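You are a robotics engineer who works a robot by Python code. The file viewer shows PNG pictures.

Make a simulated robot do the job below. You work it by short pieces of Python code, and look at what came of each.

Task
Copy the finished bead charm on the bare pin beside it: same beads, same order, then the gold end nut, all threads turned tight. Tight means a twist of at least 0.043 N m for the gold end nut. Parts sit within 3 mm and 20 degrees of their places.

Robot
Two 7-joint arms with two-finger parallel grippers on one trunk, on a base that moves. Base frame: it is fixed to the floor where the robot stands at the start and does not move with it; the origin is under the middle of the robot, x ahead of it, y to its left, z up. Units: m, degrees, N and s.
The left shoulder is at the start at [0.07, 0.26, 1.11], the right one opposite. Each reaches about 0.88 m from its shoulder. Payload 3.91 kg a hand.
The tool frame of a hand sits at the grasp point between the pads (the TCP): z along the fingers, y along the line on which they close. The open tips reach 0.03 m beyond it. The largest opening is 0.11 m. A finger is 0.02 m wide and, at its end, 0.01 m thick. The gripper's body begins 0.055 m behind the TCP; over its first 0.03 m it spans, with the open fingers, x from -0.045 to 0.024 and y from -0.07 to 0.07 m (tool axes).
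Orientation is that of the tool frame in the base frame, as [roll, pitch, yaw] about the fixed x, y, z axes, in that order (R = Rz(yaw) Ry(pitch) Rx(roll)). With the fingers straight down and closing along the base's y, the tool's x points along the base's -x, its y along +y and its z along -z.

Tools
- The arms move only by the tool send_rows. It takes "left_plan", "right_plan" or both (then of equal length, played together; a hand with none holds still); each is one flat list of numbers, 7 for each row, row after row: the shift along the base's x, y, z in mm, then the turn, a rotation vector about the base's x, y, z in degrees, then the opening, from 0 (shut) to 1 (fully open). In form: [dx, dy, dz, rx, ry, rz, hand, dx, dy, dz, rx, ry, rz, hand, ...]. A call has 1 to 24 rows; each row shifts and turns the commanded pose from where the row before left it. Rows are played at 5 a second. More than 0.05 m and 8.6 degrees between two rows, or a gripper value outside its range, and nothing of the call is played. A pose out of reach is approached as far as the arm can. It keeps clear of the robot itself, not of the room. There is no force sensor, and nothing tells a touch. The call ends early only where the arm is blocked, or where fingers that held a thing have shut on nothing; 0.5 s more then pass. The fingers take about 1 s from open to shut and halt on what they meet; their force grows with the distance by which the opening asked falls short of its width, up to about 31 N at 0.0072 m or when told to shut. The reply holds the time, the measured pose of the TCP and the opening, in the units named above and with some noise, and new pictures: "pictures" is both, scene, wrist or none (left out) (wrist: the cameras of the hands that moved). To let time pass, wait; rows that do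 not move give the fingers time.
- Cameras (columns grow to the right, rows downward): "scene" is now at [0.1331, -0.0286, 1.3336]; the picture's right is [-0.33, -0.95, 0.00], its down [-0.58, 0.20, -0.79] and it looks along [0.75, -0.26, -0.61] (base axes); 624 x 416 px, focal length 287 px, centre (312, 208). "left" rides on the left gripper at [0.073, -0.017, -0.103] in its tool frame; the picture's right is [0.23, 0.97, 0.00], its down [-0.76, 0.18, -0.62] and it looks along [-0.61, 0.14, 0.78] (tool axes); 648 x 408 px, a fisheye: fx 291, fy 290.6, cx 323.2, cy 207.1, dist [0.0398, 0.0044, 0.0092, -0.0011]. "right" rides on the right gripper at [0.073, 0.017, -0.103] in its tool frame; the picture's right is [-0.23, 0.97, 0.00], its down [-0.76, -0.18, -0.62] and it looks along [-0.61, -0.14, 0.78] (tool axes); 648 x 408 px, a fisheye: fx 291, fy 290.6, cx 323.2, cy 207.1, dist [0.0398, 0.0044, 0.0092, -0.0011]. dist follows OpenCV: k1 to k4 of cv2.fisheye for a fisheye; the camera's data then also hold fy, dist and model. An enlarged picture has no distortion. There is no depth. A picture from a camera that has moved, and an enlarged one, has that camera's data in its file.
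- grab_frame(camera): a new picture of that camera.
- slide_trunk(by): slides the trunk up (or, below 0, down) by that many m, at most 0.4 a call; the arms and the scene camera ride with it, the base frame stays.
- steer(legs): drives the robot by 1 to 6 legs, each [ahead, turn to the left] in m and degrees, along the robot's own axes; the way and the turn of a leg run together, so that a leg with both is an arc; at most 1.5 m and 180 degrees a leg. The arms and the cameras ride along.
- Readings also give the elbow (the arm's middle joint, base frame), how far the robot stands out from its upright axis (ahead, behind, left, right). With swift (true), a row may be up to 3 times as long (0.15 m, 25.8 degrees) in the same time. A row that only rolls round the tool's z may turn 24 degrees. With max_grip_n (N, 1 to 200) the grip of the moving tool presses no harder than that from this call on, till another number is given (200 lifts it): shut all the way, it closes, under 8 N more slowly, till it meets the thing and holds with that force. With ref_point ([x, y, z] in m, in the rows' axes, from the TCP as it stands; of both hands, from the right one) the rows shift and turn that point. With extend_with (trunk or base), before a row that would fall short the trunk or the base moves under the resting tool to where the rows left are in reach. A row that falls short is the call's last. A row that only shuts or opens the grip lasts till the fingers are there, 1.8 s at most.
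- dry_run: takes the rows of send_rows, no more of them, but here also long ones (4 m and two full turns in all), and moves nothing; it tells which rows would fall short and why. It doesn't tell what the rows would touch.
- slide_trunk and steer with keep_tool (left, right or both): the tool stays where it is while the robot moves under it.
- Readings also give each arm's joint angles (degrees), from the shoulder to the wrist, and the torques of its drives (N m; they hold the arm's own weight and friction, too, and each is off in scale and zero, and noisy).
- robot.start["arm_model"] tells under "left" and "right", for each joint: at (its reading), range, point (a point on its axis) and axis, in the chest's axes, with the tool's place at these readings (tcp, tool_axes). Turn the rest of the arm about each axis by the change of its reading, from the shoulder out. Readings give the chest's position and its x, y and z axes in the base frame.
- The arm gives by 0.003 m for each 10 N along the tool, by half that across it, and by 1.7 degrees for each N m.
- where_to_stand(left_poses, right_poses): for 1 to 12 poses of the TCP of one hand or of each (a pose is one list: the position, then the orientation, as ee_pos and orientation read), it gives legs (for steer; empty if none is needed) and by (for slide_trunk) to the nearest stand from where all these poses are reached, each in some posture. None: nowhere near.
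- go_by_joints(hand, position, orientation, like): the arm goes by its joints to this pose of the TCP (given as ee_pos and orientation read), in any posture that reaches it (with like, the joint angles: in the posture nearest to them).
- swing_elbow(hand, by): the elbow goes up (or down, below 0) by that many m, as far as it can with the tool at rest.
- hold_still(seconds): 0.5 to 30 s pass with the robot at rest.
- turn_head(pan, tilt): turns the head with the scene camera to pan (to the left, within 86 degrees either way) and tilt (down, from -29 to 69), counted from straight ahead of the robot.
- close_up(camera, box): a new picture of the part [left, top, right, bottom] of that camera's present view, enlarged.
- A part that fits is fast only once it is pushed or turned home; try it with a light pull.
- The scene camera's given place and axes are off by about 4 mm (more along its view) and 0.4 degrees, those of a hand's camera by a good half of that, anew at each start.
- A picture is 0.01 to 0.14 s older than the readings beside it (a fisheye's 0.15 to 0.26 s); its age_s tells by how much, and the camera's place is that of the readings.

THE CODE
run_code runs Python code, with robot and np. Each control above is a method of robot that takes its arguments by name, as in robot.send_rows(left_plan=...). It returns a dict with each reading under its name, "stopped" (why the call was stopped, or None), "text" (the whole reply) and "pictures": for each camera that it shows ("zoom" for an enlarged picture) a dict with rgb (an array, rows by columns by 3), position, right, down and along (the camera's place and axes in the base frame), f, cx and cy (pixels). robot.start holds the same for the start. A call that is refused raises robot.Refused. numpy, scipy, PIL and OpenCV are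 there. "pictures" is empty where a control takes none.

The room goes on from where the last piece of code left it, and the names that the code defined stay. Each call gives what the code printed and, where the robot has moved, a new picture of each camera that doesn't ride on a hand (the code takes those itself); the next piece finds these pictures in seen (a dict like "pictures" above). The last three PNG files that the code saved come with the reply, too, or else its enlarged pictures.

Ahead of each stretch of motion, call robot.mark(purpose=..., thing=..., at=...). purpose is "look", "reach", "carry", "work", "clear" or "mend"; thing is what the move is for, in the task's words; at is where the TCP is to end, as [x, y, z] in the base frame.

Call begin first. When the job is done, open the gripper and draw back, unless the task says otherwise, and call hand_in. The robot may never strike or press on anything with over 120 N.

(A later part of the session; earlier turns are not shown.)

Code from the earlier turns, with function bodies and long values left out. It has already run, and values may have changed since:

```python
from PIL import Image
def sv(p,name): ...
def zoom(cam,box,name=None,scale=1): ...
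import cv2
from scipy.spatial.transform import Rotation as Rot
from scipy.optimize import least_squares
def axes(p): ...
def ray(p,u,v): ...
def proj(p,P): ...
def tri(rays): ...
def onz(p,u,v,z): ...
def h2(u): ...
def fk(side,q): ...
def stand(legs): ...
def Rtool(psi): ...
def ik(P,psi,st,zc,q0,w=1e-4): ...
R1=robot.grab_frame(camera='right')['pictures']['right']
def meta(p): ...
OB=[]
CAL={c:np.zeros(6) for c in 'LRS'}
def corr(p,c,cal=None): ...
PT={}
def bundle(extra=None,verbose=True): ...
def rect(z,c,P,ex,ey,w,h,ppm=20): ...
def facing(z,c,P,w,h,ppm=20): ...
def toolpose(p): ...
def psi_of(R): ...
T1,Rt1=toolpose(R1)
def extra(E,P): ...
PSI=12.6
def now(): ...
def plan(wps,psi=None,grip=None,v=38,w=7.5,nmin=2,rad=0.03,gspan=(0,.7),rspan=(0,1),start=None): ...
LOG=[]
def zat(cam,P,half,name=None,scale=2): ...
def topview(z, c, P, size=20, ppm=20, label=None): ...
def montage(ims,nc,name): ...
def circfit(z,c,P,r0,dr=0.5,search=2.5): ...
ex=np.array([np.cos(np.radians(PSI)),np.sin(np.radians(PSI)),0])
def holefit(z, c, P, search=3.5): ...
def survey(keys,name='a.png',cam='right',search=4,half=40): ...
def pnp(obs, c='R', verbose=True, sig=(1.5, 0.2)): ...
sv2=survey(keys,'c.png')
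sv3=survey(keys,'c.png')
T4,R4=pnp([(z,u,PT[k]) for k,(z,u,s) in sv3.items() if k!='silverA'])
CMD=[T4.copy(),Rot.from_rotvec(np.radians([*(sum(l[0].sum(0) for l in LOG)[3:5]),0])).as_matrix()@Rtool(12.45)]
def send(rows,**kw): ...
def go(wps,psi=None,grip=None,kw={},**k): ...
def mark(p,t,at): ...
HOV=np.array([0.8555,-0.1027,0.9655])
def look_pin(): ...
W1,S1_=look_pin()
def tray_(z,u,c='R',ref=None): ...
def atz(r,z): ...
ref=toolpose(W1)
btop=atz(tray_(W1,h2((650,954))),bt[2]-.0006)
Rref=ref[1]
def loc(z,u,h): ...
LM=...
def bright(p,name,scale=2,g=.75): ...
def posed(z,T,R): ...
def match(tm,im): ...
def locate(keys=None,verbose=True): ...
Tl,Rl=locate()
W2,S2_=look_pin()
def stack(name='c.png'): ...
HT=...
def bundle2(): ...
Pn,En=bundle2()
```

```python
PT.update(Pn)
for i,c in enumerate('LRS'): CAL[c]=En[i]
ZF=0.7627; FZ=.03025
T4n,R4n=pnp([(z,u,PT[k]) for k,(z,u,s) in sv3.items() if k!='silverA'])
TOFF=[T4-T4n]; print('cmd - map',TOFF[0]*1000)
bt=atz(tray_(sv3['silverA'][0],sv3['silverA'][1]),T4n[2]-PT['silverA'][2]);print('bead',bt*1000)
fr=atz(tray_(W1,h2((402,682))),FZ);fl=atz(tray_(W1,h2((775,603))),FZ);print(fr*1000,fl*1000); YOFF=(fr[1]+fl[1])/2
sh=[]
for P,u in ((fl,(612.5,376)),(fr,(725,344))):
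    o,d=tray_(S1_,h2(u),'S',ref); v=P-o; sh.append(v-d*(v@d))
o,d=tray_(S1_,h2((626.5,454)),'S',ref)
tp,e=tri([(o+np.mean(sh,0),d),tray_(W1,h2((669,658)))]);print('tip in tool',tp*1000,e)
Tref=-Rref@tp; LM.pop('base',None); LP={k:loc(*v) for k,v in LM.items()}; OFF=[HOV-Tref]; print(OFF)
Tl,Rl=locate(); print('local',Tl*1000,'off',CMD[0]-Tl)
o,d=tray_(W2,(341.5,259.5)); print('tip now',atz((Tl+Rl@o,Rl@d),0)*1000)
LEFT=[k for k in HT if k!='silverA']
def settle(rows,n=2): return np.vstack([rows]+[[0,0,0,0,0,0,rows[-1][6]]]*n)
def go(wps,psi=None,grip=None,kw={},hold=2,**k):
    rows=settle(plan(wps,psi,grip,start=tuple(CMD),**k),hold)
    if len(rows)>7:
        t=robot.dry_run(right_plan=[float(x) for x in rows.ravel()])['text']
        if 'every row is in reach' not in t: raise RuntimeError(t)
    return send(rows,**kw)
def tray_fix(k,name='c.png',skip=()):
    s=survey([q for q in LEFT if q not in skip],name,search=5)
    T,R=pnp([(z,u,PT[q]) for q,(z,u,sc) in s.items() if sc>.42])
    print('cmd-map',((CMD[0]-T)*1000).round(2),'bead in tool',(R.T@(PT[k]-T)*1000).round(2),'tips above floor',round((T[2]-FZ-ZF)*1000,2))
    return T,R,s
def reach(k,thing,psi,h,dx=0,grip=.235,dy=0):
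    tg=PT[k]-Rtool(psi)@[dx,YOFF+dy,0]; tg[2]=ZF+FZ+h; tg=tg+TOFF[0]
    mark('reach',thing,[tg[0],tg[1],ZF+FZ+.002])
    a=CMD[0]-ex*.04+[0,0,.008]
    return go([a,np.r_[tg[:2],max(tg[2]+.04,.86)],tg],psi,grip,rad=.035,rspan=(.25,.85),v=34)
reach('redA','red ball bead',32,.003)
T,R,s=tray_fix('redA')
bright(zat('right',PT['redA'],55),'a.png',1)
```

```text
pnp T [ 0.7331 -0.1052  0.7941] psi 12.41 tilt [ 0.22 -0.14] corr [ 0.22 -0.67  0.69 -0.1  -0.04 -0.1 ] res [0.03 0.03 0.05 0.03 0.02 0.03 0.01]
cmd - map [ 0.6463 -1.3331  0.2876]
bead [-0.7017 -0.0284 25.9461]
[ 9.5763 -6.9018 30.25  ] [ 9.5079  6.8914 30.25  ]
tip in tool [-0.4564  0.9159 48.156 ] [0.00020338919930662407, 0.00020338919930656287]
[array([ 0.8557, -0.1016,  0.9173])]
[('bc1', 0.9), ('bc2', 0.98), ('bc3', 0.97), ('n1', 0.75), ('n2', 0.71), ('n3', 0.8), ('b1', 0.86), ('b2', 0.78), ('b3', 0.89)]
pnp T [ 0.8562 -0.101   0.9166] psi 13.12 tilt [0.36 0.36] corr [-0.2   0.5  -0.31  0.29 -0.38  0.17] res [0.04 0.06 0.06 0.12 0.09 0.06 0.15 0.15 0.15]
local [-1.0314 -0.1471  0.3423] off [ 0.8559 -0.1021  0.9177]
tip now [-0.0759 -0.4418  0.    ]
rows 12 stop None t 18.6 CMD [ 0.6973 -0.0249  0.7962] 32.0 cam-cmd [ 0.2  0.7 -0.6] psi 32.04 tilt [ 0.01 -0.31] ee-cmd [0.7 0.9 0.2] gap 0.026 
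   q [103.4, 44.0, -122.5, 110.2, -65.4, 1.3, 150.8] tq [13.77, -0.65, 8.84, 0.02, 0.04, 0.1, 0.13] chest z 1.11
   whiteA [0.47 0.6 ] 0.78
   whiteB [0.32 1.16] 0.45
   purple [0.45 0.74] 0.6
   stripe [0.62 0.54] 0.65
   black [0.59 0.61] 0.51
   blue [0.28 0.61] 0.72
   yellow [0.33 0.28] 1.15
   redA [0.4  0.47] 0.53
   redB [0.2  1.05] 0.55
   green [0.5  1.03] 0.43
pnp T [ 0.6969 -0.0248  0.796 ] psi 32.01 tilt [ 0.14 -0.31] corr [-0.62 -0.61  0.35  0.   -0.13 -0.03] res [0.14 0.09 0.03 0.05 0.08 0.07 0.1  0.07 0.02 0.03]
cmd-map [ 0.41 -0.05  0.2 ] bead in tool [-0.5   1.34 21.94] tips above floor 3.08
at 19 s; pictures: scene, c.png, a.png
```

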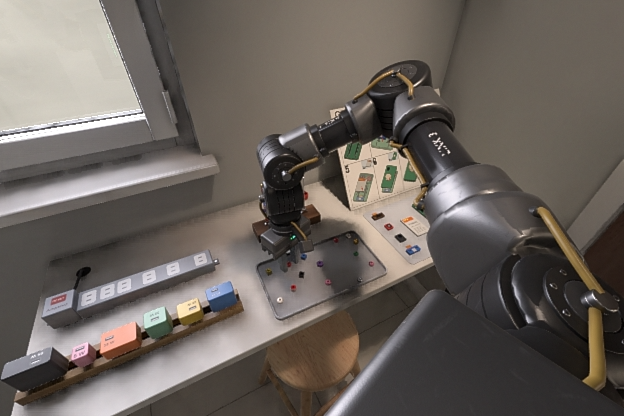

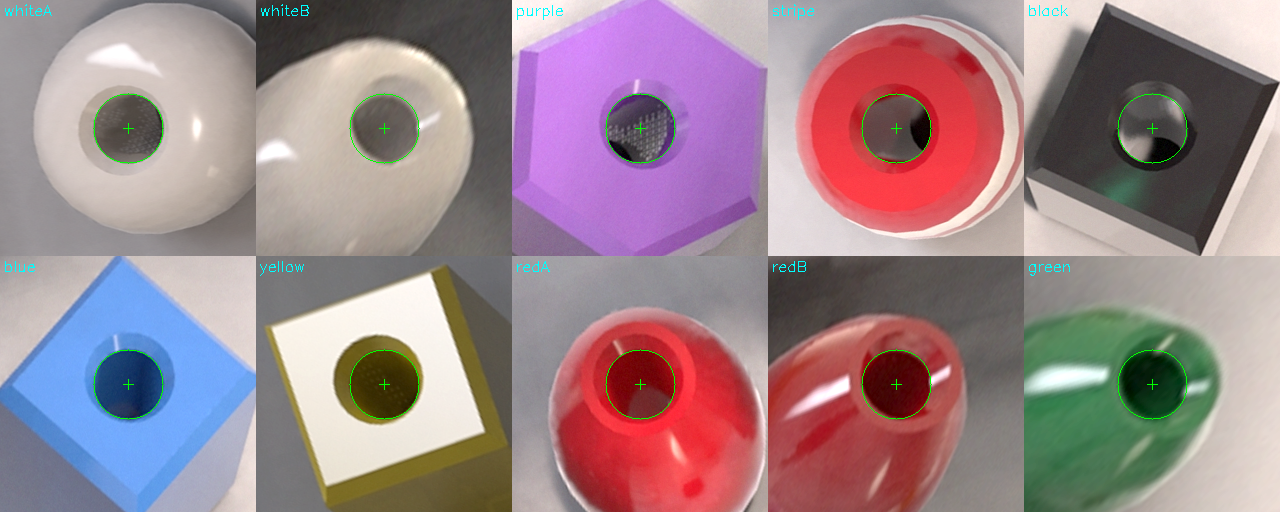

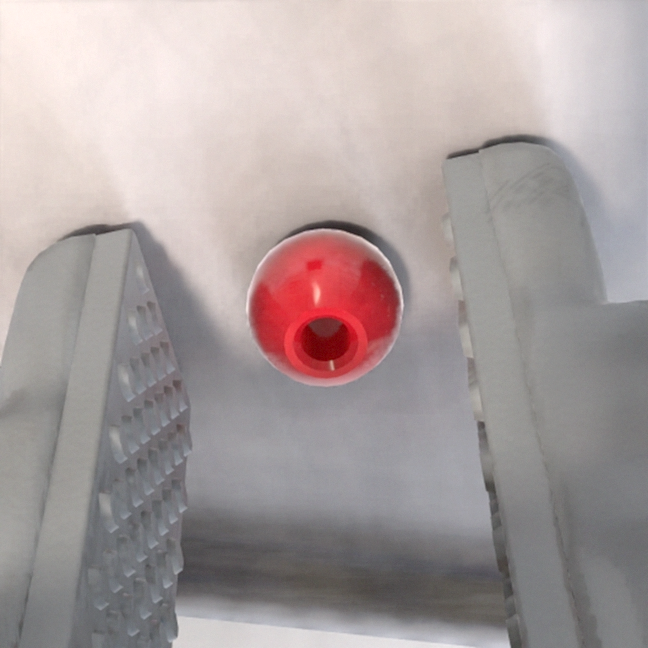

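```python
PROF={'red':[(0,3.5),(1,4.75),(3,6.2),(6,6.9),(9,6.2),(11,4.75),(12,3.5)],'white':[(0,5),(1.5,6.6),(4.5,7.45),(7.5,6.6)],'silver':[(.75,6.25),(5.25,6.25),(6,5.5)],'stripe':[(1,6),(7,7),(14,5.5)]}
PROF['pink']=PROF['red']
HELD={}
def held(k,name='a.png',search=2.5):
    T,R=now(); z=zat('right',T+R@(HELD['b']+[0,0,.004]),45); R0_=Rtool(0); zp=posed(z,np.zeros(3),R0_)
    Q,s=holefit(zp,'R',R0_@HELD['b'],search); b=R0_.T@Q
    print('held hole in tool',(b*1000).round(2),'moved',((b-HELD['b'])*1000).round(2),'score',round(float(s),2)); HELD['b']=b
    im=z['rgb'].astype(float); im=np.clip(255*(im/np.percentile(im,99.8))**.75,0,255).astype(np.uint8).copy(); zc=corr(zp,'R')
    pr=[(HT[k]-.6,2.2)]+[p for n in PROF if k.startswith(n) for p in PROF[n]]
    for h,r in pr:
        for a in np.linspace(0,2*np.pi,40):
            u=proj(zc,Q+np.array([r*np.cos(a),r*np.sin(a),h-HT[k]+.6])*1e-3); cv2.circle(im,(int(round(u[0])),int(round(u[1]))),0,(0,255,0),-1)
    if name: Image.fromarray(im).save(name)
    return b
def grasp(k,T,R,h=.002,dx=None,force=12,mid=.18):
    b=R.T@(PT[k]-T); d=R@[0 if dx is None else b[0]-dx,b[1]-YOFF,0]; d[2]=ZF+FZ+h-T[2]
    rows=[[0,0,0,0,0,0,0]]
    if np.abs(d).max()>.0005: rows=[[*(d*1000),0,0,0,mid],[0,0,0,0,0,0,mid]]+rows
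    send(rows,max_grip_n=force)
    T,R,s=tray_fix(k,None,skip=(k,)); b=R.T@(PT[k]-T); b[1]=YOFF; HELD['b']=b; HELD['k']=k; LEFT.remove(k)
    return held(k)
grasp('redA',T,R)
```

```text
rows 3 stop None t 19.7 CMD [ 0.6966 -0.0238  0.7952] 32.0 cam-cmd [ 0.4  2.1 -0.1] psi 32.12 tilt [ 0.04 -0.37] ee-cmd [-0.1  1.3 -0.6] gap 0.0127 
   q [103.2, 43.8, -122.4, 110.0, -65.4, 1.3, 151.0] tq [13.11, -0.49, 8.8, -0.61, 0.06, 0.08, 0.07] chest z 1.1099
   whiteA [0.7  1.47] 0.78
   whiteB [1.92 1.33] 0.47
   purple [1.31 1.36] 0.6
   stripe [1.04 1.39] 0.63
   black [1.17 1.4 ] 0.5
   blue [1.18 1.49] 0.76
   yellow [0.81 1.42] 1.2
   redB [1.64 1.43] 0.57
   green [1.72 1.07] 0.45
pnp T [ 0.696  -0.0232  0.7949] psi 31.94 tilt [ 0.14 -0.3 ] corr [-1.01 -1.54 -0.15  0.07 -0.1  -0.18] res [0.14 0.08 0.02 0.08 0.05 0.07 0.11 0.02 0.04]
cmd-map [ 0.58 -0.56  0.21] bead in tool [-0.37 -0.54 20.86] tips above floor 1.99
held hole in tool [-0.32 -0.18 20.86] moved [ 0.05 -0.17  0.  ] score 0.45
at 20 s; pictures: scene, a.png
```

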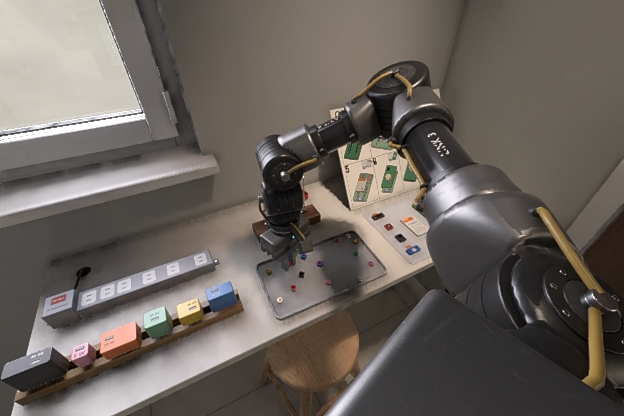

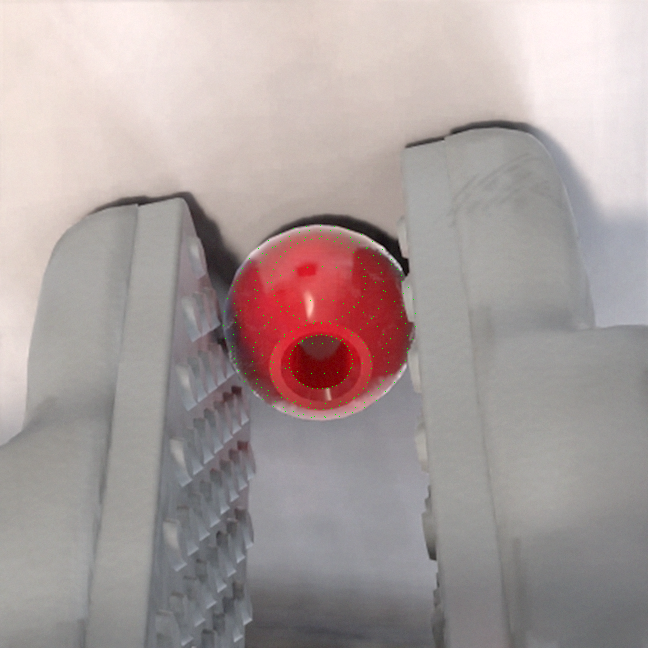

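```python
TOFF[0]=np.array([.0005,-.0006,.0002]); OFF[0]=np.array([.8556,-.1020,.9173]); TIP=[np.array([0,-.00025,0])]
def bottom(): return HELD['b']+[0,0,(HT[HELD['k']]-.6)*1e-3]
def over():
    Tl,Rl=locate(); e=Tl+Rl@bottom()-TIP[0]; print('bead bottom rel tip',(e*1000).round(2),'off',CMD[0]-Tl); HELD['e']=e; return e
def carry(thing,psi=PSI,gap=.004):
    tg=OFF[0]+TIP[0]+[0,0,gap]-Rtool(psi)@bottom()
    mark('carry',thing,tg-[0,0,.03])
    dv=tg-CMD[0];dv[2]=0;dv/=np.linalg.norm(dv)
    go([CMD[0]+[0,0,.06],tg-dv*.05+[0,0,.022],tg+[0,0,.018],tg],psi,rad=.04,v=34,rspan=(.1,.85))
    held(HELD['k']); over(); bright(zat('scene',PT['tip']+[0,0,.005],18),'b.png',1)
carry('red ball bead')
```

```text
rows 14 stop None t 22.6 CMD [ 0.8552 -0.1021  0.9536] 12.6 cam-cmd [-0.3  2.3 -2.3] psi 12.86 tilt [ 0.04 -0.  ] ee-cmd [-0.8  1.8 -0.5] gap 0.0128 
   q [121.7, 40.8, -135.4, 73.0, -74.5, 29.2, 133.1] tq [15.07, -4.42, 7.9, -4.13, 0.07, 0.03, 0.11] chest z 1.1111
held hole in tool [-0.67  0.07 20.86] moved [-0.35  0.25  0.  ] score 0.5
[('bc1', 0.95), ('bc2', 0.98), ('bc3', 0.98), ('n1', 0.95), ('n2', 0.93), ('n3', 0.96), ('b1', 0.84), ('b2', 0.96), ('b3', 0.93)]
pnp T [ 0.8541 -0.0985  0.9517] psi 12.96 tilt [0.12 0.14] corr [-0.86  1.35  0.49  0.15 -0.07  0.1 ] res [0.02 0.03 0.04 0.03 0.04 0.02 0.06 0.05 0.08]
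bead bottom rel tip [-0.5   1.76  4.49] off [ 0.8565 -0.1034  0.9168]
at 23 s; pictures: scene, a.png, b.png
```

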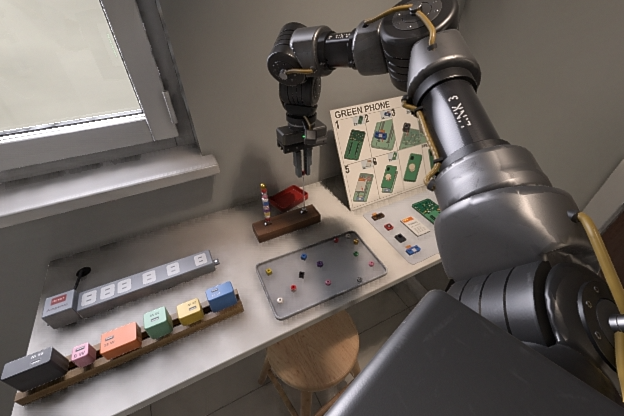

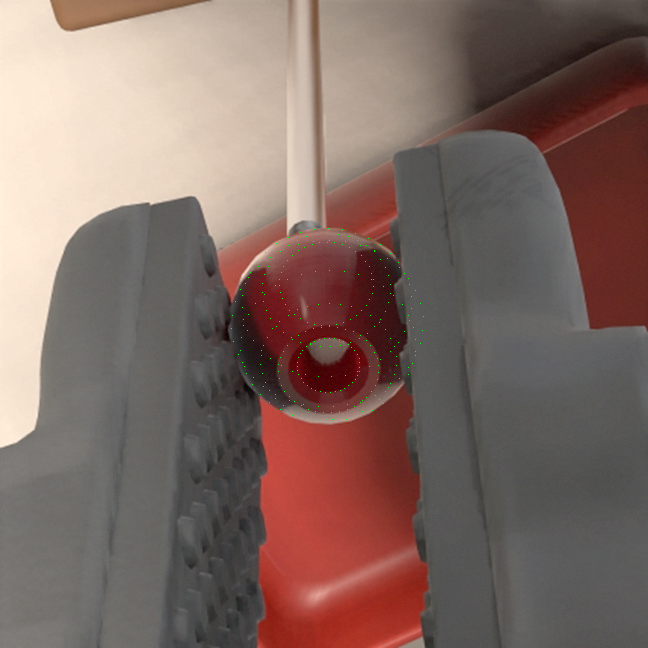

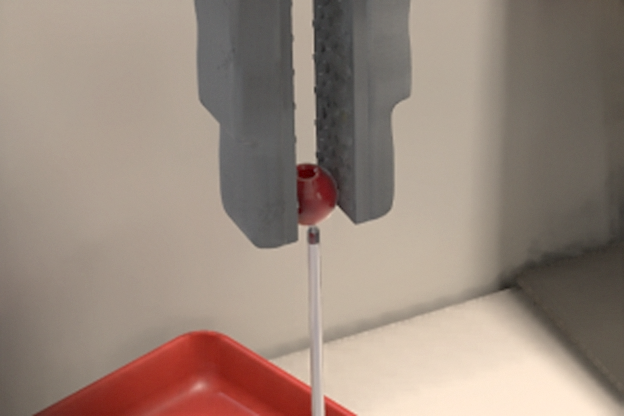

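```python
def align(gap=.0015):
    e=HELD['e']; send(settle([[-e[0]*1000,-e[1]*1000,min(0,(gap-e[2])*1000),0,0,0,0]])); return over()
def thread(depth=.02):
    e=HELD['e']; assert np.hypot(*e[:2])<.0012,e
    rest=(e[2]+depth)*1000; rows=[[-e[0]*1000,-e[1]*1000,-max(.5,e[2]*1000-2)]]; rest+=rows[0][2]
    for s in (3,4,6,9,9,9,9,9,9):
        s=min(s,rest)
        if s>0.01: rows.append([0,0,-s]); rest-=s
    send(settle([r+[0,0,0,0] for r in rows])); over()
    T,R=now(); bright(zat('right',T+R@HELD['b'],45),'a.png',1); bright(zat('scene',PT['tip']+[0,0,.005],18),'b.png',1)
align(); thread()
```

```text
rows 3 stop None t 23.4 CMD [ 0.8558 -0.1039  0.9506] 12.6 cam-cmd [-0.6  1.7 -2.1] psi 12.89 tilt [0.09 0.08] ee-cmd [-0.8  1.8 -1.8] gap 0.0128 
   q [121.4, 41.0, -135.5, 72.8, -74.3, 29.0, 132.9] tq [14.75, -5.25, 7.85, -4.54, 0.07, 0.11, 0.1] chest z 1.1111
[('bc1', 0.95), ('bc2', 0.98), ('bc3', 0.97), ('n1', 0.93), ('n2', 0.88), ('n3', 0.96), ('b1', 0.85), ('b2', 0.95), ('b3', 0.93)]
pnp T [ 0.854  -0.1015  0.9486] psi 12.95 tilt [0.3  0.12] corr [-1.12  0.75  0.13  0.04 -0.21  0.06] res [0.01 0.03 0.02 0.05 0.02 0.04 0.05 0.07 0.07]
bead bottom rel tip [-0.17 -0.62  1.14] off [ 0.8567 -0.1028  0.9172]
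rows 7 stop None t 24.9 CMD [ 0.8559 -0.1033  0.9294] 12.6 cam-cmd [ 1.  -0.3  0.2] psi 12.94 tilt [0.05 0.01] ee-cmd [0.2 0.3 0.5] gap 0.0128 
   q [119.1, 41.7, -134.7, 73.3, -72.6, 27.3, 133.8] tq [15.15, -4.02, 7.7, -4.02, 0.06, 0.11, 0.11] chest z 1.1111
[('bc1', 0.92), ('bc2', 0.98), ('bc3', 0.98), ('n1', 0.85), ('n2', 0.72), ('n3', 0.85), ('b1', 0.85), ('b2', 0.84), ('b3', 0.89)]
pnp T [ 0.8564 -0.1032  0.9301] psi 12.97 tilt [0.32 0.18] corr [-0.52  0.39  0.48  0.17 -0.27  0.03] res [0.03 0.03 0.06 0.09 0.04 0.06 0.04 0.1  0.12]
bead bottom rel tip [  0.62  -0.33 -19.65] off [ 0.8561 -0.1024  0.9168]
at 25 s; pictures: scene, a.png, b.png
```

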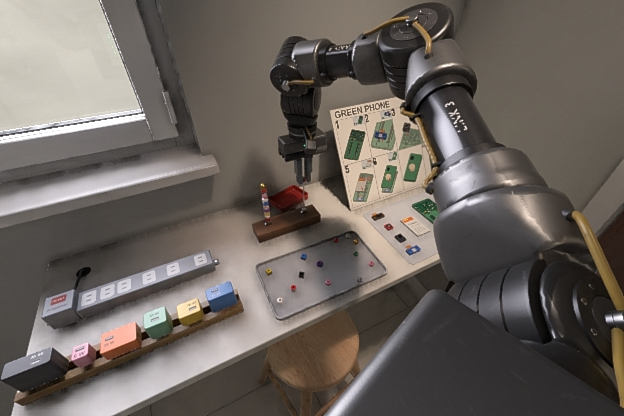

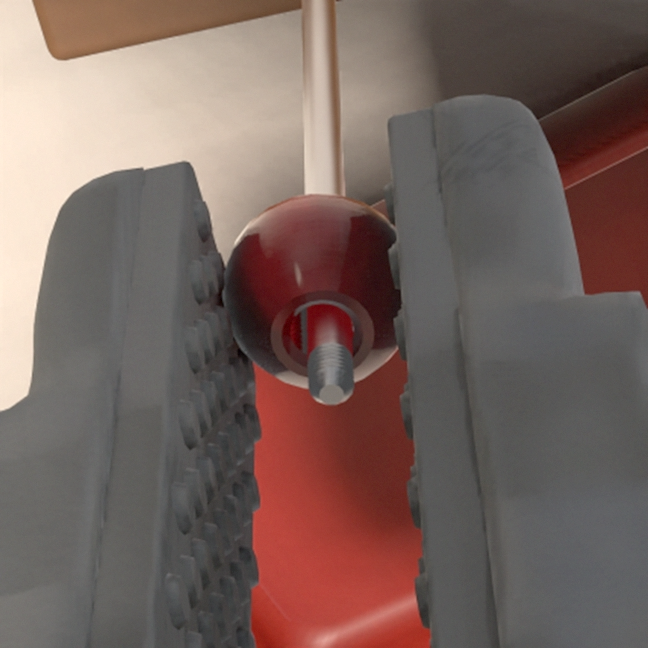

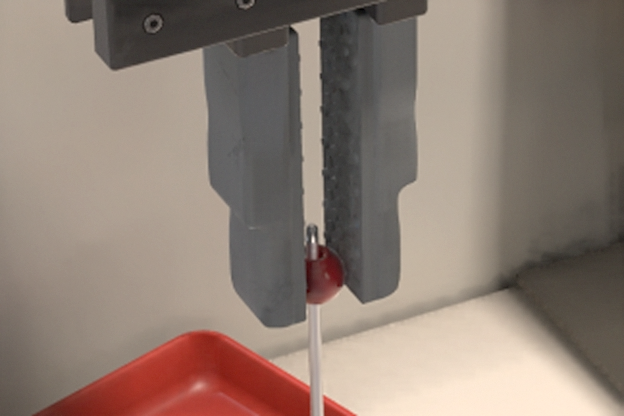

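```python
def release(thing,grip=.235):
    mark('clear',thing,CMD[0]); send([[0,0,0,0,0,0,grip]])
    Tl,Rl=locate(verbose=False); T,R=now(); z=posed(zat('right',T-Tl,40),Tl,Rl)
    Q,r=circfit(z,'R',TIP[0],.8,.05,1.2); print('tip now',(Q*1000).round(2),round(r,2))
    a=topview(z,'R',Q,10,40); s=zoom('scene',[250,170,325,220])['rgb']
    Image.fromarray(np.hstack([cv2.resize(a,(416,416)),np.clip(s*1.3,0,255).astype(np.uint8)])).save('b.png'); return Q
release('red ball bead')
reach('whiteA','white bead',90,.004)
T,R,s=tray_fix('whiteA')
bright(zat('right',PT['whiteA'],70),'a.png',1)
```

```text
rows 1 stop None t 25.5 CMD [ 0.8559 -0.1033  0.9294] 12.6 cam-cmd [ 1.1 -0.3  0.1] psi 12.93 tilt [0.06 0.02] ee-cmd [0.3 0.3 0.5] gap 0.0258 
   q [119.1, 41.7, -134.7, 73.2, -72.6, 27.3, 133.7] tq [14.64, -4.79, 7.65, -4.3, 0.06, 0.09, 0.09] chest z 1.1111
tip now [ 0.55 -0.07  0.  ] 0.83
rows 23 stop None t 30.3 CMD [0.604  0.0132 0.7972] 90.0 cam-cmd [ 0.7  1.6 -2.2] psi 90.20 tilt [-0.07 -0.2 ] ee-cmd [ 0.3  2.3 -1. ] gap 0.0258 
   q [104.4, 34.8, -124.2, 125.7, -62.3, -4.6, 115.2] tq [12.66, -0.49, 7.8, 0.27, 0.08, 0.03, 0.05] chest z 1.109
   whiteA [ 0.32 -0.16] 0.57
   stripe [ 0.47 -0.15] 0.53
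   black [ 0.42 -0.02] 0.5
   blue [0.14 0.12] 0.71
   yellow [-0.12 -0.45] 1.12
pnp T [0.6042 0.0148 0.7952] psi 90.12 tilt [ 0.08 -0.09] corr [-0.48  0.04  0.29  0.11 -0.15 -0.08] res [0.11 0.07 0.07 0.02 0.12]
cmd-map [-0.18 -1.63  1.93] bead in tool [ 0.99  0.71 24.24] tips above floor 2.27
at 30 s; pictures: scene, b.png, c.png, a.png
```

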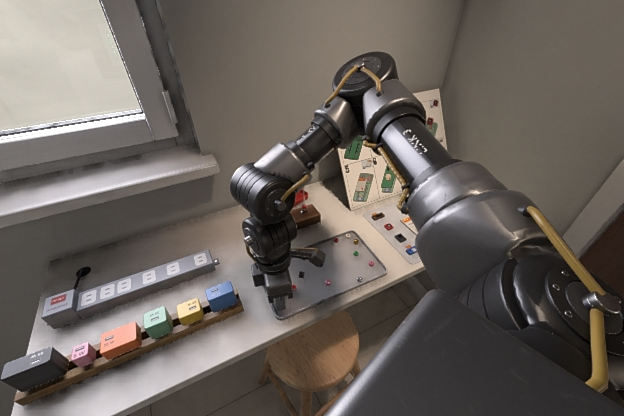

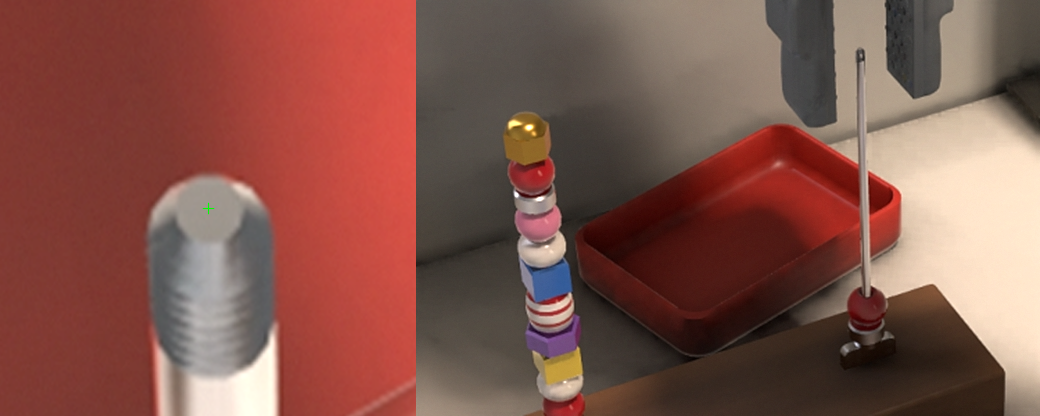

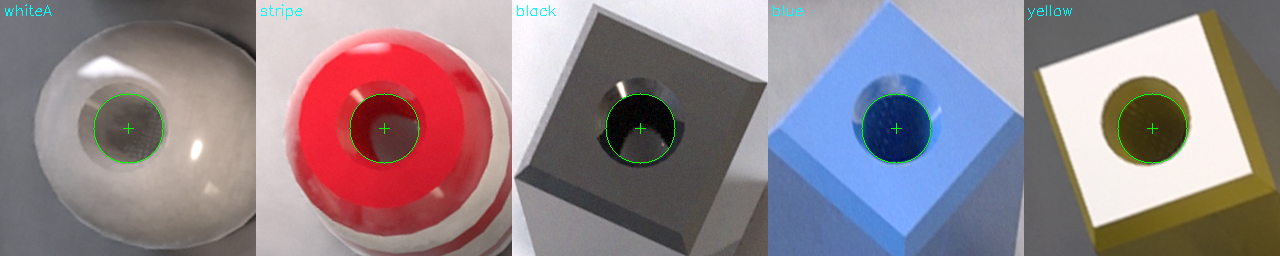

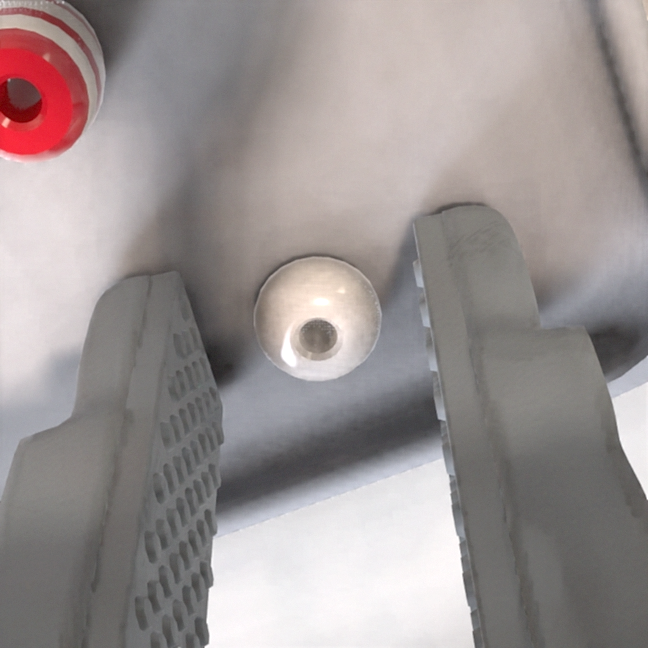

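```python
TIP[0]=np.array([.0002,-.00015,0]); OFF[0]=np.array([.8562,-.1026,.9170])
def carry(thing,psi=PSI,gap=.0035):
    tg=OFF[0]+TIP[0]+[0,0,gap]-Rtool(psi)@bottom()
    mark('carry',thing,tg-[0,0,.025])
    dv=tg-CMD[0];dv[2]=0;dv/=np.linalg.norm(dv)
    go([CMD[0]+[0,0,.06],tg-dv*.05+[0,0,.022],tg+[0,0,.018],tg],psi,rad=.04,v=34,w=8.4,rspan=(.1,.95))
    held(HELD['k']); over(); bright(zat('scene',PT['tip']+[0,0,.005],18),'b.png',1)
grasp('whiteA',T,R,h=.0018)
assert .012<LOG[-1][1]['right_finger_gap']<.0155
carry('white bead')
```

```text
rows 3 stop None t 31.7 CMD [0.6033 0.0132 0.7967] 90.0 cam-cmd [ 0.9  1.2 -1.9] psi 90.26 tilt [-0.02 -0.19] ee-cmd [ 0.2  0.5 -1.3] gap 0.0141 
   q [104.3, 34.8, -124.2, 125.8, -62.3, -4.7, 115.3] tq [12.81, -0.02, 7.8, 1.1, 0.02, 0.05, 0.12] chest z 1.1089
   stripe [ 0.2  -0.69] 0.53
   black [ 0.35 -0.65] 0.54
   blue [ 0.34 -0.48] 0.71
   yellow [-0.13 -0.76] 1.15
pnp T [0.604  0.0151 0.7949] psi 90.14 tilt [ 0.   -0.06] corr [-0.18  0.69  0.18  0.13 -0.02 -0.13] res [0.03 0.07 0.03 0.07]
cmd-map [-0.72 -1.91  1.74] bead in tool [ 1.28  0.5  23.96] tips above floor 1.99
held hole in tool [ 0.59 -0.22 23.96] moved [-0.69 -0.21  0.  ] score 0.37
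rows 17 stop None t 35.2 CMD [ 0.8569 -0.1024  0.9529] 12.6 cam-cmd [ 1.2  1.4 -2.2] psi 12.66 tilt [-0.09 -0.05] ee-cmd [ 0.3  2.7 -0.4] gap 0.0141 
   q [120.3, 40.8, -133.5, 71.0, -76.3, 28.6, 131.6] tq [15.19, -4.14, 7.65, -4.03, 0.05, 0.13, 0.05] chest z 1.1093
held hole in tool [ 0.71 -0.2  23.96] moved [0.12 0.02 0.  ] score 0.32
[('bc1', 0.94), ('bc2', 0.98), ('bc3', 0.98), ('n1', 0.95), ('n2', 0.94), ('n3', 0.94), ('b1', 0.89), ('b2', 0.96), ('b3', 0.95)]
pnp T [ 0.8586 -0.1     0.9507] psi 12.74 tilt [ 0.08 -0.04] corr [ 0.52  1.   -0.02  0.01 -0.16  0.08] res [0.04 0.06 0.03 0.02 0.02 0.06 0.08 0.06 0.05]
bead bottom rel tip [0.44 0.97 3.48] off [ 0.8557 -0.1036  0.917 ]
at 35 s; pictures: scene, a.png, b.png
```

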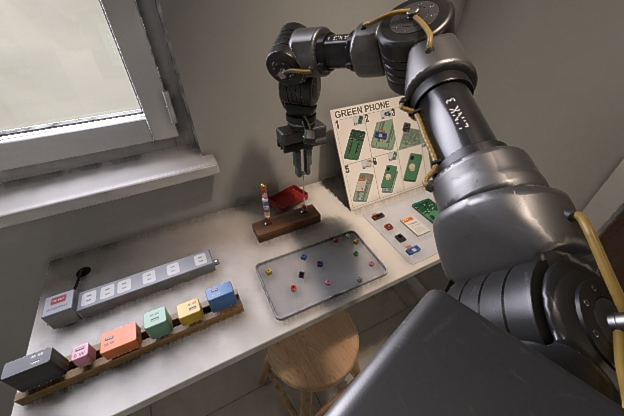

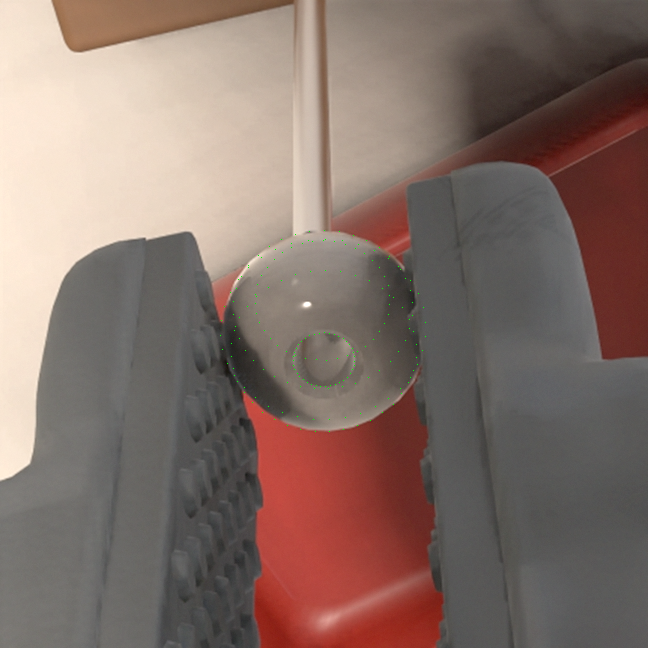

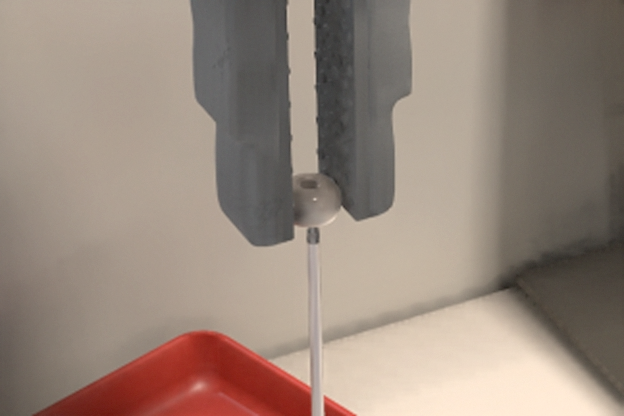

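```python
HELD['e'][1]-=.0004
thread()
```

```text
rows 7 stop None t 36.9 CMD [ 0.8565 -0.103   0.9294] 12.6 cam-cmd [1.4 1.8 0.1] psi 12.72 tilt [-0.08 -0.02] ee-cmd [0.1 0.8 0.3] gap 0.0141 
   q [118.0, 41.9, -132.5, 72.3, -74.5, 26.5, 132.8] tq [15.23, -3.87, 7.92, -3.88, -0.01, 0.09, 0.1] chest z 1.1093
[('bc1', 0.92), ('bc2', 0.98), ('bc3', 0.97), ('n1', 0.84), ('n2', 0.71), ('n3', 0.79), ('b1', 0.86), ('b2', 0.84), ('b3', 0.88)]
pnp T [ 0.8583 -0.1015  0.9288] psi 12.85 tilt [0.16 0.14] corr [ 0.39 -0.32 -0.69  0.16 -0.23  0.13] res [0.02 0.03 0.03 0.07 0.08 0.05 0.05 0.15 0.17]
bead bottom rel tip [ -0.08  -0.82 -20.67] off [ 0.8558 -0.1023  0.9177]
at 37 s; pictures: scene, a.png, b.png
```

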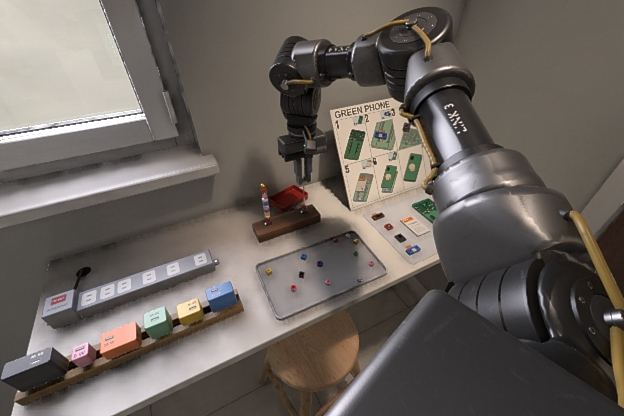

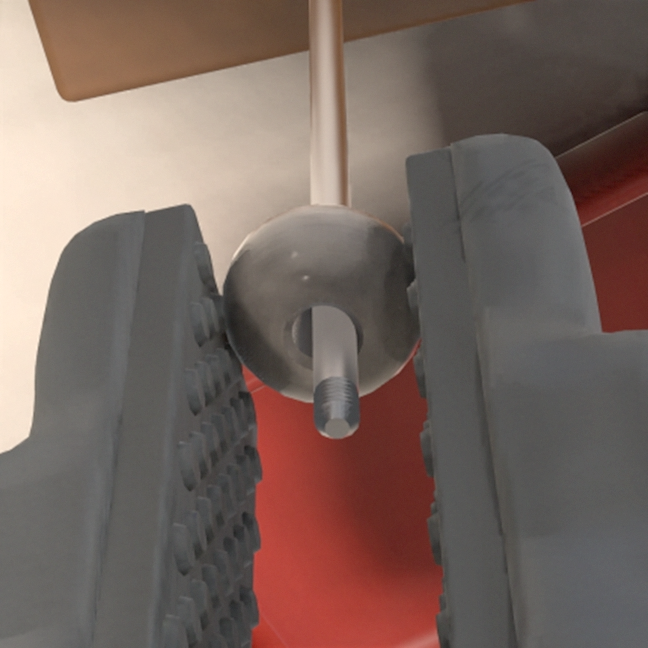

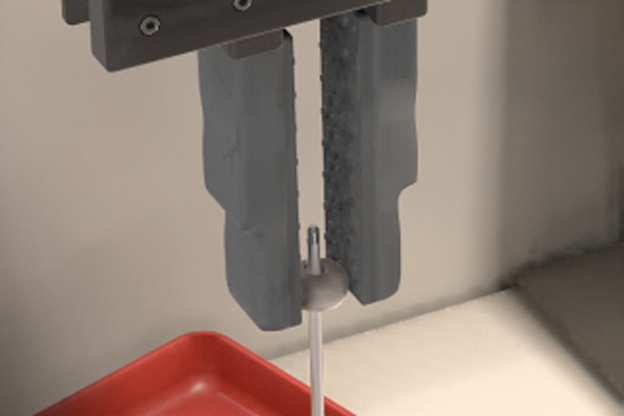

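```python
def reach(k,thing,psi,h,dx=0,grip=.235,dy=0):
    tg=PT[k]-Rtool(psi)@[dx,YOFF+dy,0]; tg[2]=ZF+FZ+h; tg=tg+TOFF[0]
    mark('reach',thing,[tg[0],tg[1],ZF+FZ+.002])
    a=CMD[0]+CMD[1][:,0]*.04+[0,0,.008]
    return go([a,np.r_[tg[:2],max(tg[2]+.04,.86)],tg],psi,grip,rad=.035,rspan=(.1,.87),v=34,w=8.4)
release('white bead')
TOFF[0]=np.array([0,-.0012,.001])
reach('yellow','yellow cube bead',109,.003)
T,R,s=tray_fix('yellow')
bright(zat('right',PT['yellow'],70),'a.png',1)
```

```text
rows 1 stop None t 37.7 CMD [ 0.8565 -0.103   0.9294] 12.6 cam-cmd [ 1.3  1.7 -0. ] psi 12.76 tilt [-0.11  0.04] ee-cmd [0.1 1.4 0.6] gap 0.0258 
   q [118.0, 41.9, -132.5, 72.1, -74.6, 26.6, 132.7] tq [14.99, -4.54, 7.68, -4.08, 0.04, 0.1, 0.09] chest z 1.1093
tip now [ 0.09 -0.2   0.  ] 0.83
rows 20 stop None t 41.8 CMD [0.6872 0.0259 0.797 ] 109.0 cam-cmd [ 0.6  2.  -0.8] psi 109.22 tilt [ 0.2  -0.32] ee-cmd [-1.   2.6 -0.4] gap 0.0258 
   q [104.2, 35.1, -124.8, 108.0, -61.8, 3.1, 80.1] tq [14.43, -0.08, 8.79, -0.38, 0.05, 0.09, 0.09] chest z 1.1095
   stripe [0.28 0.46] 0.81
   black [0.49 0.26] 0.54
   yellow [0.47 0.47] 0.45
pnp T [0.6872 0.0275 0.7959] psi 109.22 tilt [ 0.23 -0.31] corr [-0.53 -0.32 -0.3   0.01 -0.04 -0.  ] res [0.08 0.08 0.03]
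cmd-map [-0.09 -1.68  1.09] bead in tool [ 0.29  0.28 21.67] tips above floor 2.91
at 42 s; pictures: scene, b.png, c.png, a.png
```

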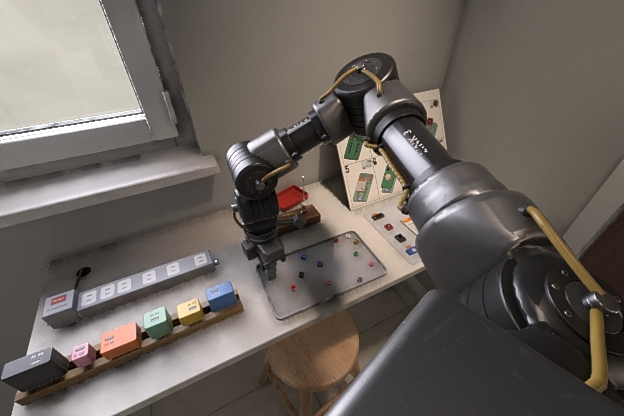

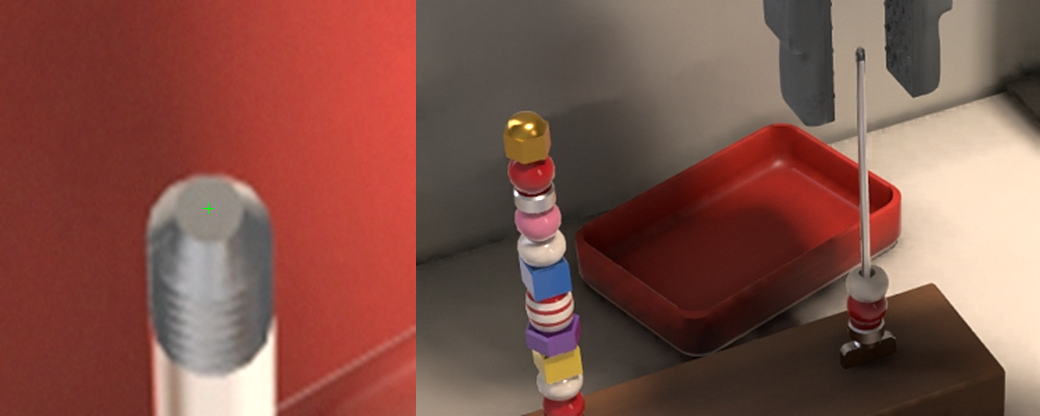

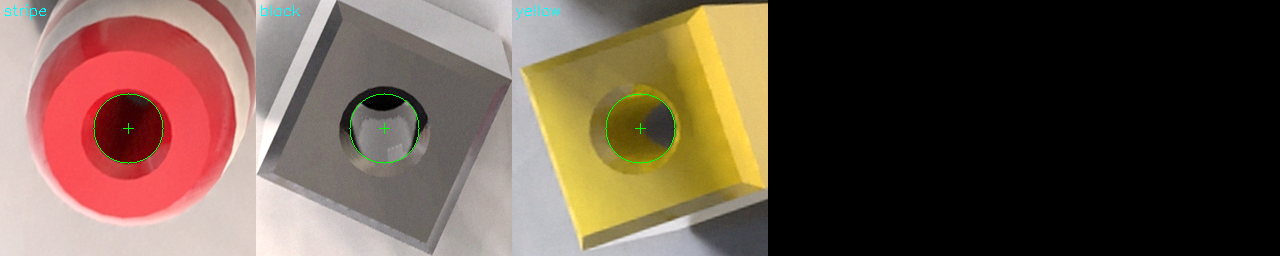

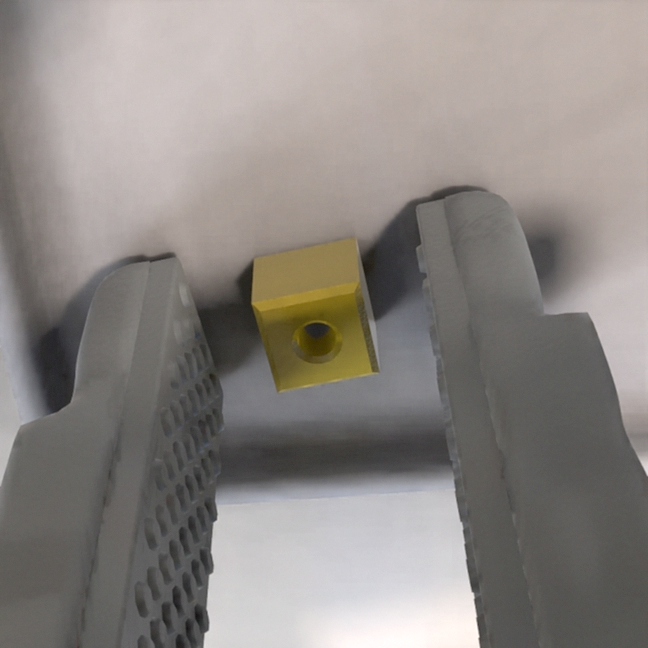

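```python
def grasp(k,T,R,h=.002,dx=None,force=12,mid=.18,tol=.0005):
    b=R.T@(PT[k]-T); d=R@[0 if dx is None else b[0]-dx,b[1]-YOFF,0]; d[2]=0 if h is None else ZF+FZ+h-T[2]
    rows=[[0,0,0,0,0,0,0]]; mv=np.abs(d).max()>tol
    if mv: rows=[[*(d*1000),0,0,0,mid],[0,0,0,0,0,0,mid]]+rows
    send(rows,max_grip_n=force)
    if mv: T,R,s=tray_fix(k,None,skip=(k,))
    b=R.T@(PT[k]-T); b[1]=YOFF; HELD['b']=b; HELD['k']=k; LEFT.remove(k)
    assert .009<LOG[-1][1]['right_finger_gap']<.017
    return held(k)
OFF[0]=np.array([.8559,-.1027,.9170])
grasp('yellow',T,R,h=None)
carry('yellow cube bead')
```

```text
rows 1 stop None t 43.5 CMD [0.6872 0.0259 0.797 ] 109.0 cam-cmd [ 0.5  2.8 -0.7] psi 109.25 tilt [ 0.18 -0.05] ee-cmd [ 0.6  2.5 -0.8] gap 0.0115 
   q [104.2, 35.3, -124.7, 107.9, -61.6, 3.0, 79.9] tq [14.73, -0.85, 8.62, -0.82, 0.03, 0.05, 0.09] chest z 1.1095
held hole in tool [-0.   -0.1  21.67] moved [-0.29 -0.09  0.  ] score 0.44
rows 18 stop None t 47.1 CMD [ 0.8561 -0.1028  0.9536] 12.6 cam-cmd [-0.5  2.8 -0.9] psi 13.08 tilt [ 0.16 -0.22] ee-cmd [ 1.   2.2 -0.9] gap 0.0115 
   q [120.2, 41.2, -132.1, 71.6, -77.2, 27.5, 131.4] tq [14.4, -3.93, 7.33, -4.5, 0.11, 0.01, 0.07] chest z 1.1113
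held hole in tool [ 0.06 -0.09 21.67] moved [0.06 0.01 0.  ] score 0.4
[('bc1', 0.94), ('bc2', 0.98), ('bc3', 0.97), ('n1', 0.93), ('n2', 0.92), ('n3', 0.96), ('b1', 0.84), ('b2', 0.96), ('b3', 0.94)]
pnp T [ 0.855  -0.0991  0.9526] psi 13.06 tilt [ 0.36 -0.21] corr [-0.5   0.87 -0.06  0.01 -0.2  -0.02] res [0.01 0.03 0.04 0.03 0.01 0.02 0.03 0.03 0.04]
bead bottom rel tip [-0.36  0.74  3.44] off [ 0.8564 -0.1036  0.9171]
at 47 s; pictures: scene, a.png, b.png
```

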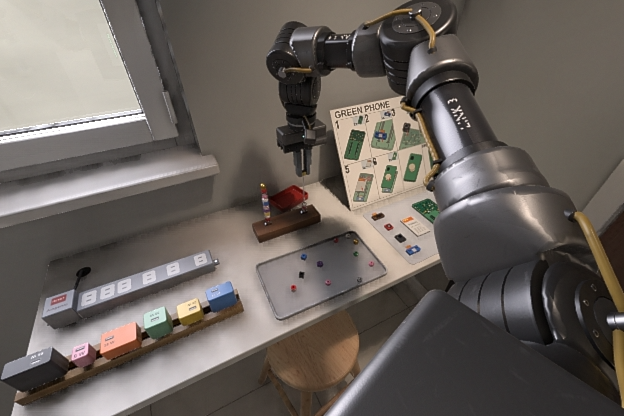

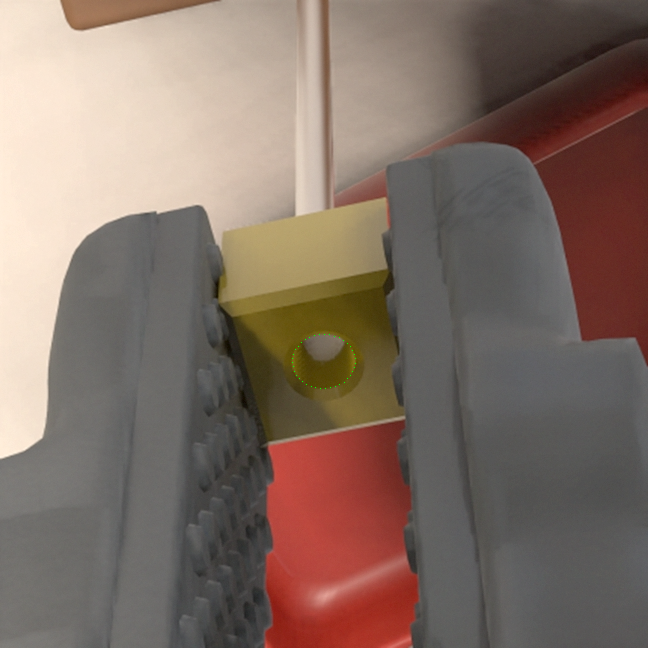

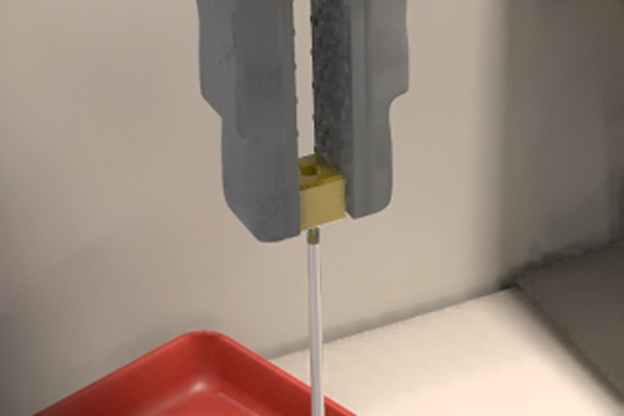

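```python
HELD['e'][1]-=.0007; HELD['e'][0]+=.0002
thread(.045)
```

```text
rows 10 stop None t 49.2 CMD [ 0.8562 -0.1028  0.9051] 12.6 cam-cmd [ 0.4  0.9 -2.9] psi 13.17 tilt [ 0.21 -0.25] ee-cmd [ 1.4  0.9 -1.4] gap 0.0115 
   q [114.7, 43.0, -130.4, 73.0, -73.1, 23.4, 133.4] tq [15.18, -3.39, 8.03, -3.98, 0.03, 0.13, 0.07] chest z 1.1113
[('bc1', 0.89), ('bc2', 0.91), ('bc3', 0.97), ('n1', 0.65), ('n2', 0.66), ('n3', 0.69), ('b1', 0.86), ('b2', 0.65), ('b3', 0.88)]
pnp T [ 0.8565 -0.1026  0.9006] psi 13.20 tilt [0.55 0.1 ] corr [-0.1  -0.76 -1.68  0.35 -0.34  0.03] res [0.04 0.07 0.1  0.11 0.07 0.19 0.22 0.17 0.26]
bead bottom rel tip [  0.31  -0.75 -46.62] off [ 0.856  -0.1019  0.9187]
at 49 s; pictures: scene, a.png, b.png
```

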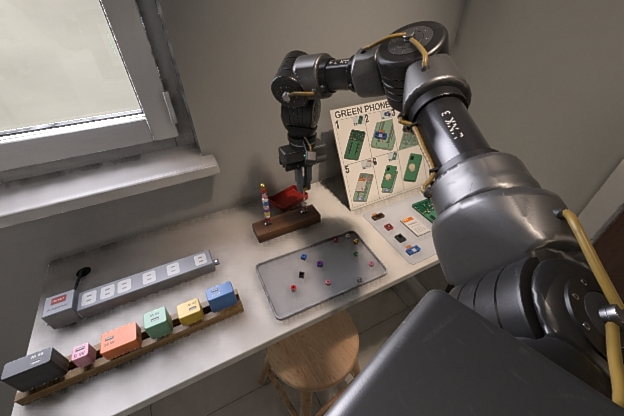

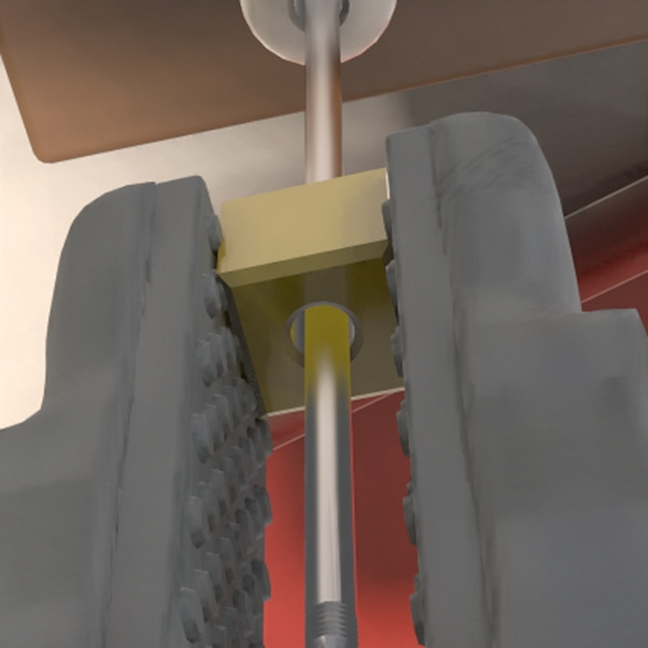

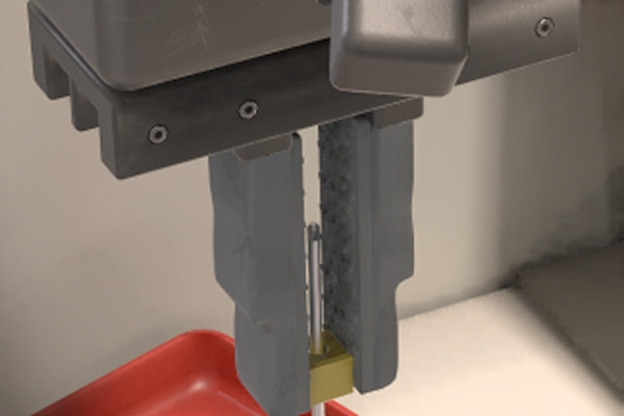

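```python
release('yellow cube bead')
TOFF[0]=np.array([0.0004,-.001,.0005])
reach('purple','purple hexagon bead',55.9,.0025)
T,R,s=tray_fix('purple')
bright(zat('right',PT['purple'],70),'a.png',1)
```

```text
rows 1 stop None t 50.0 CMD [ 0.8562 -0.1028  0.9051] 12.6 cam-cmd [ 2.4  0.4 -2.1] psi 13.11 tilt [-0.33 -0.06] ee-cmd [ 1.   0.6 -1.6] gap 0.0256 
   q [114.6, 42.7, -130.6, 72.1, -73.4, 24.2, 132.7] tq [14.94, -4.03, 7.97, -3.6, 0.06, 0.06, 0.13] chest z 1.1113
tip now [-0.27 -0.78  0.  ] 0.79
rows 12 stop None t 52.5 CMD [ 0.6809 -0.1002  0.7959] 55.9 cam-cmd [ 2.   1.3 -1.7] psi 56.11 tilt [-0.   -0.22] ee-cmd [ 1.9  2.  -1.4] gap 0.0256 
   q [105.1, 55.7, -124.4, 117.6, -67.0, -2.3, 122.0] tq [11.64, -1.58, 8.48, 0.79, 0.08, 0.12, 0.1] chest z 1.1118
   whiteB [1.03 0.49] 0.63
   pinkflat [1.07 0.18] 0.68
   purple [1.1  0.06] 0.55
   stripe [1.15 0.04] 0.75
   black [ 1.16 -0.  ] 0.58
   blue [0.95 0.04] 0.88
   redB [0.92 0.32] 0.67
   green [1.24 0.37] 0.64
pnp T [ 0.6817 -0.0991  0.7944] psi 56.05 tilt [ 0.08 -0.2 ] corr [-1.23 -0.26  0.24  0.02 -0.09 -0.05] res [0.07 0.15 0.08 0.03 0.07 0.02 0.04 0.06]
cmd-map [-0.73 -1.08  1.51] bead in tool [ 0.65  0.97 24.35] tips above floor 1.49
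at 53 s; pictures: scene, b.png, c.png, a.png
```

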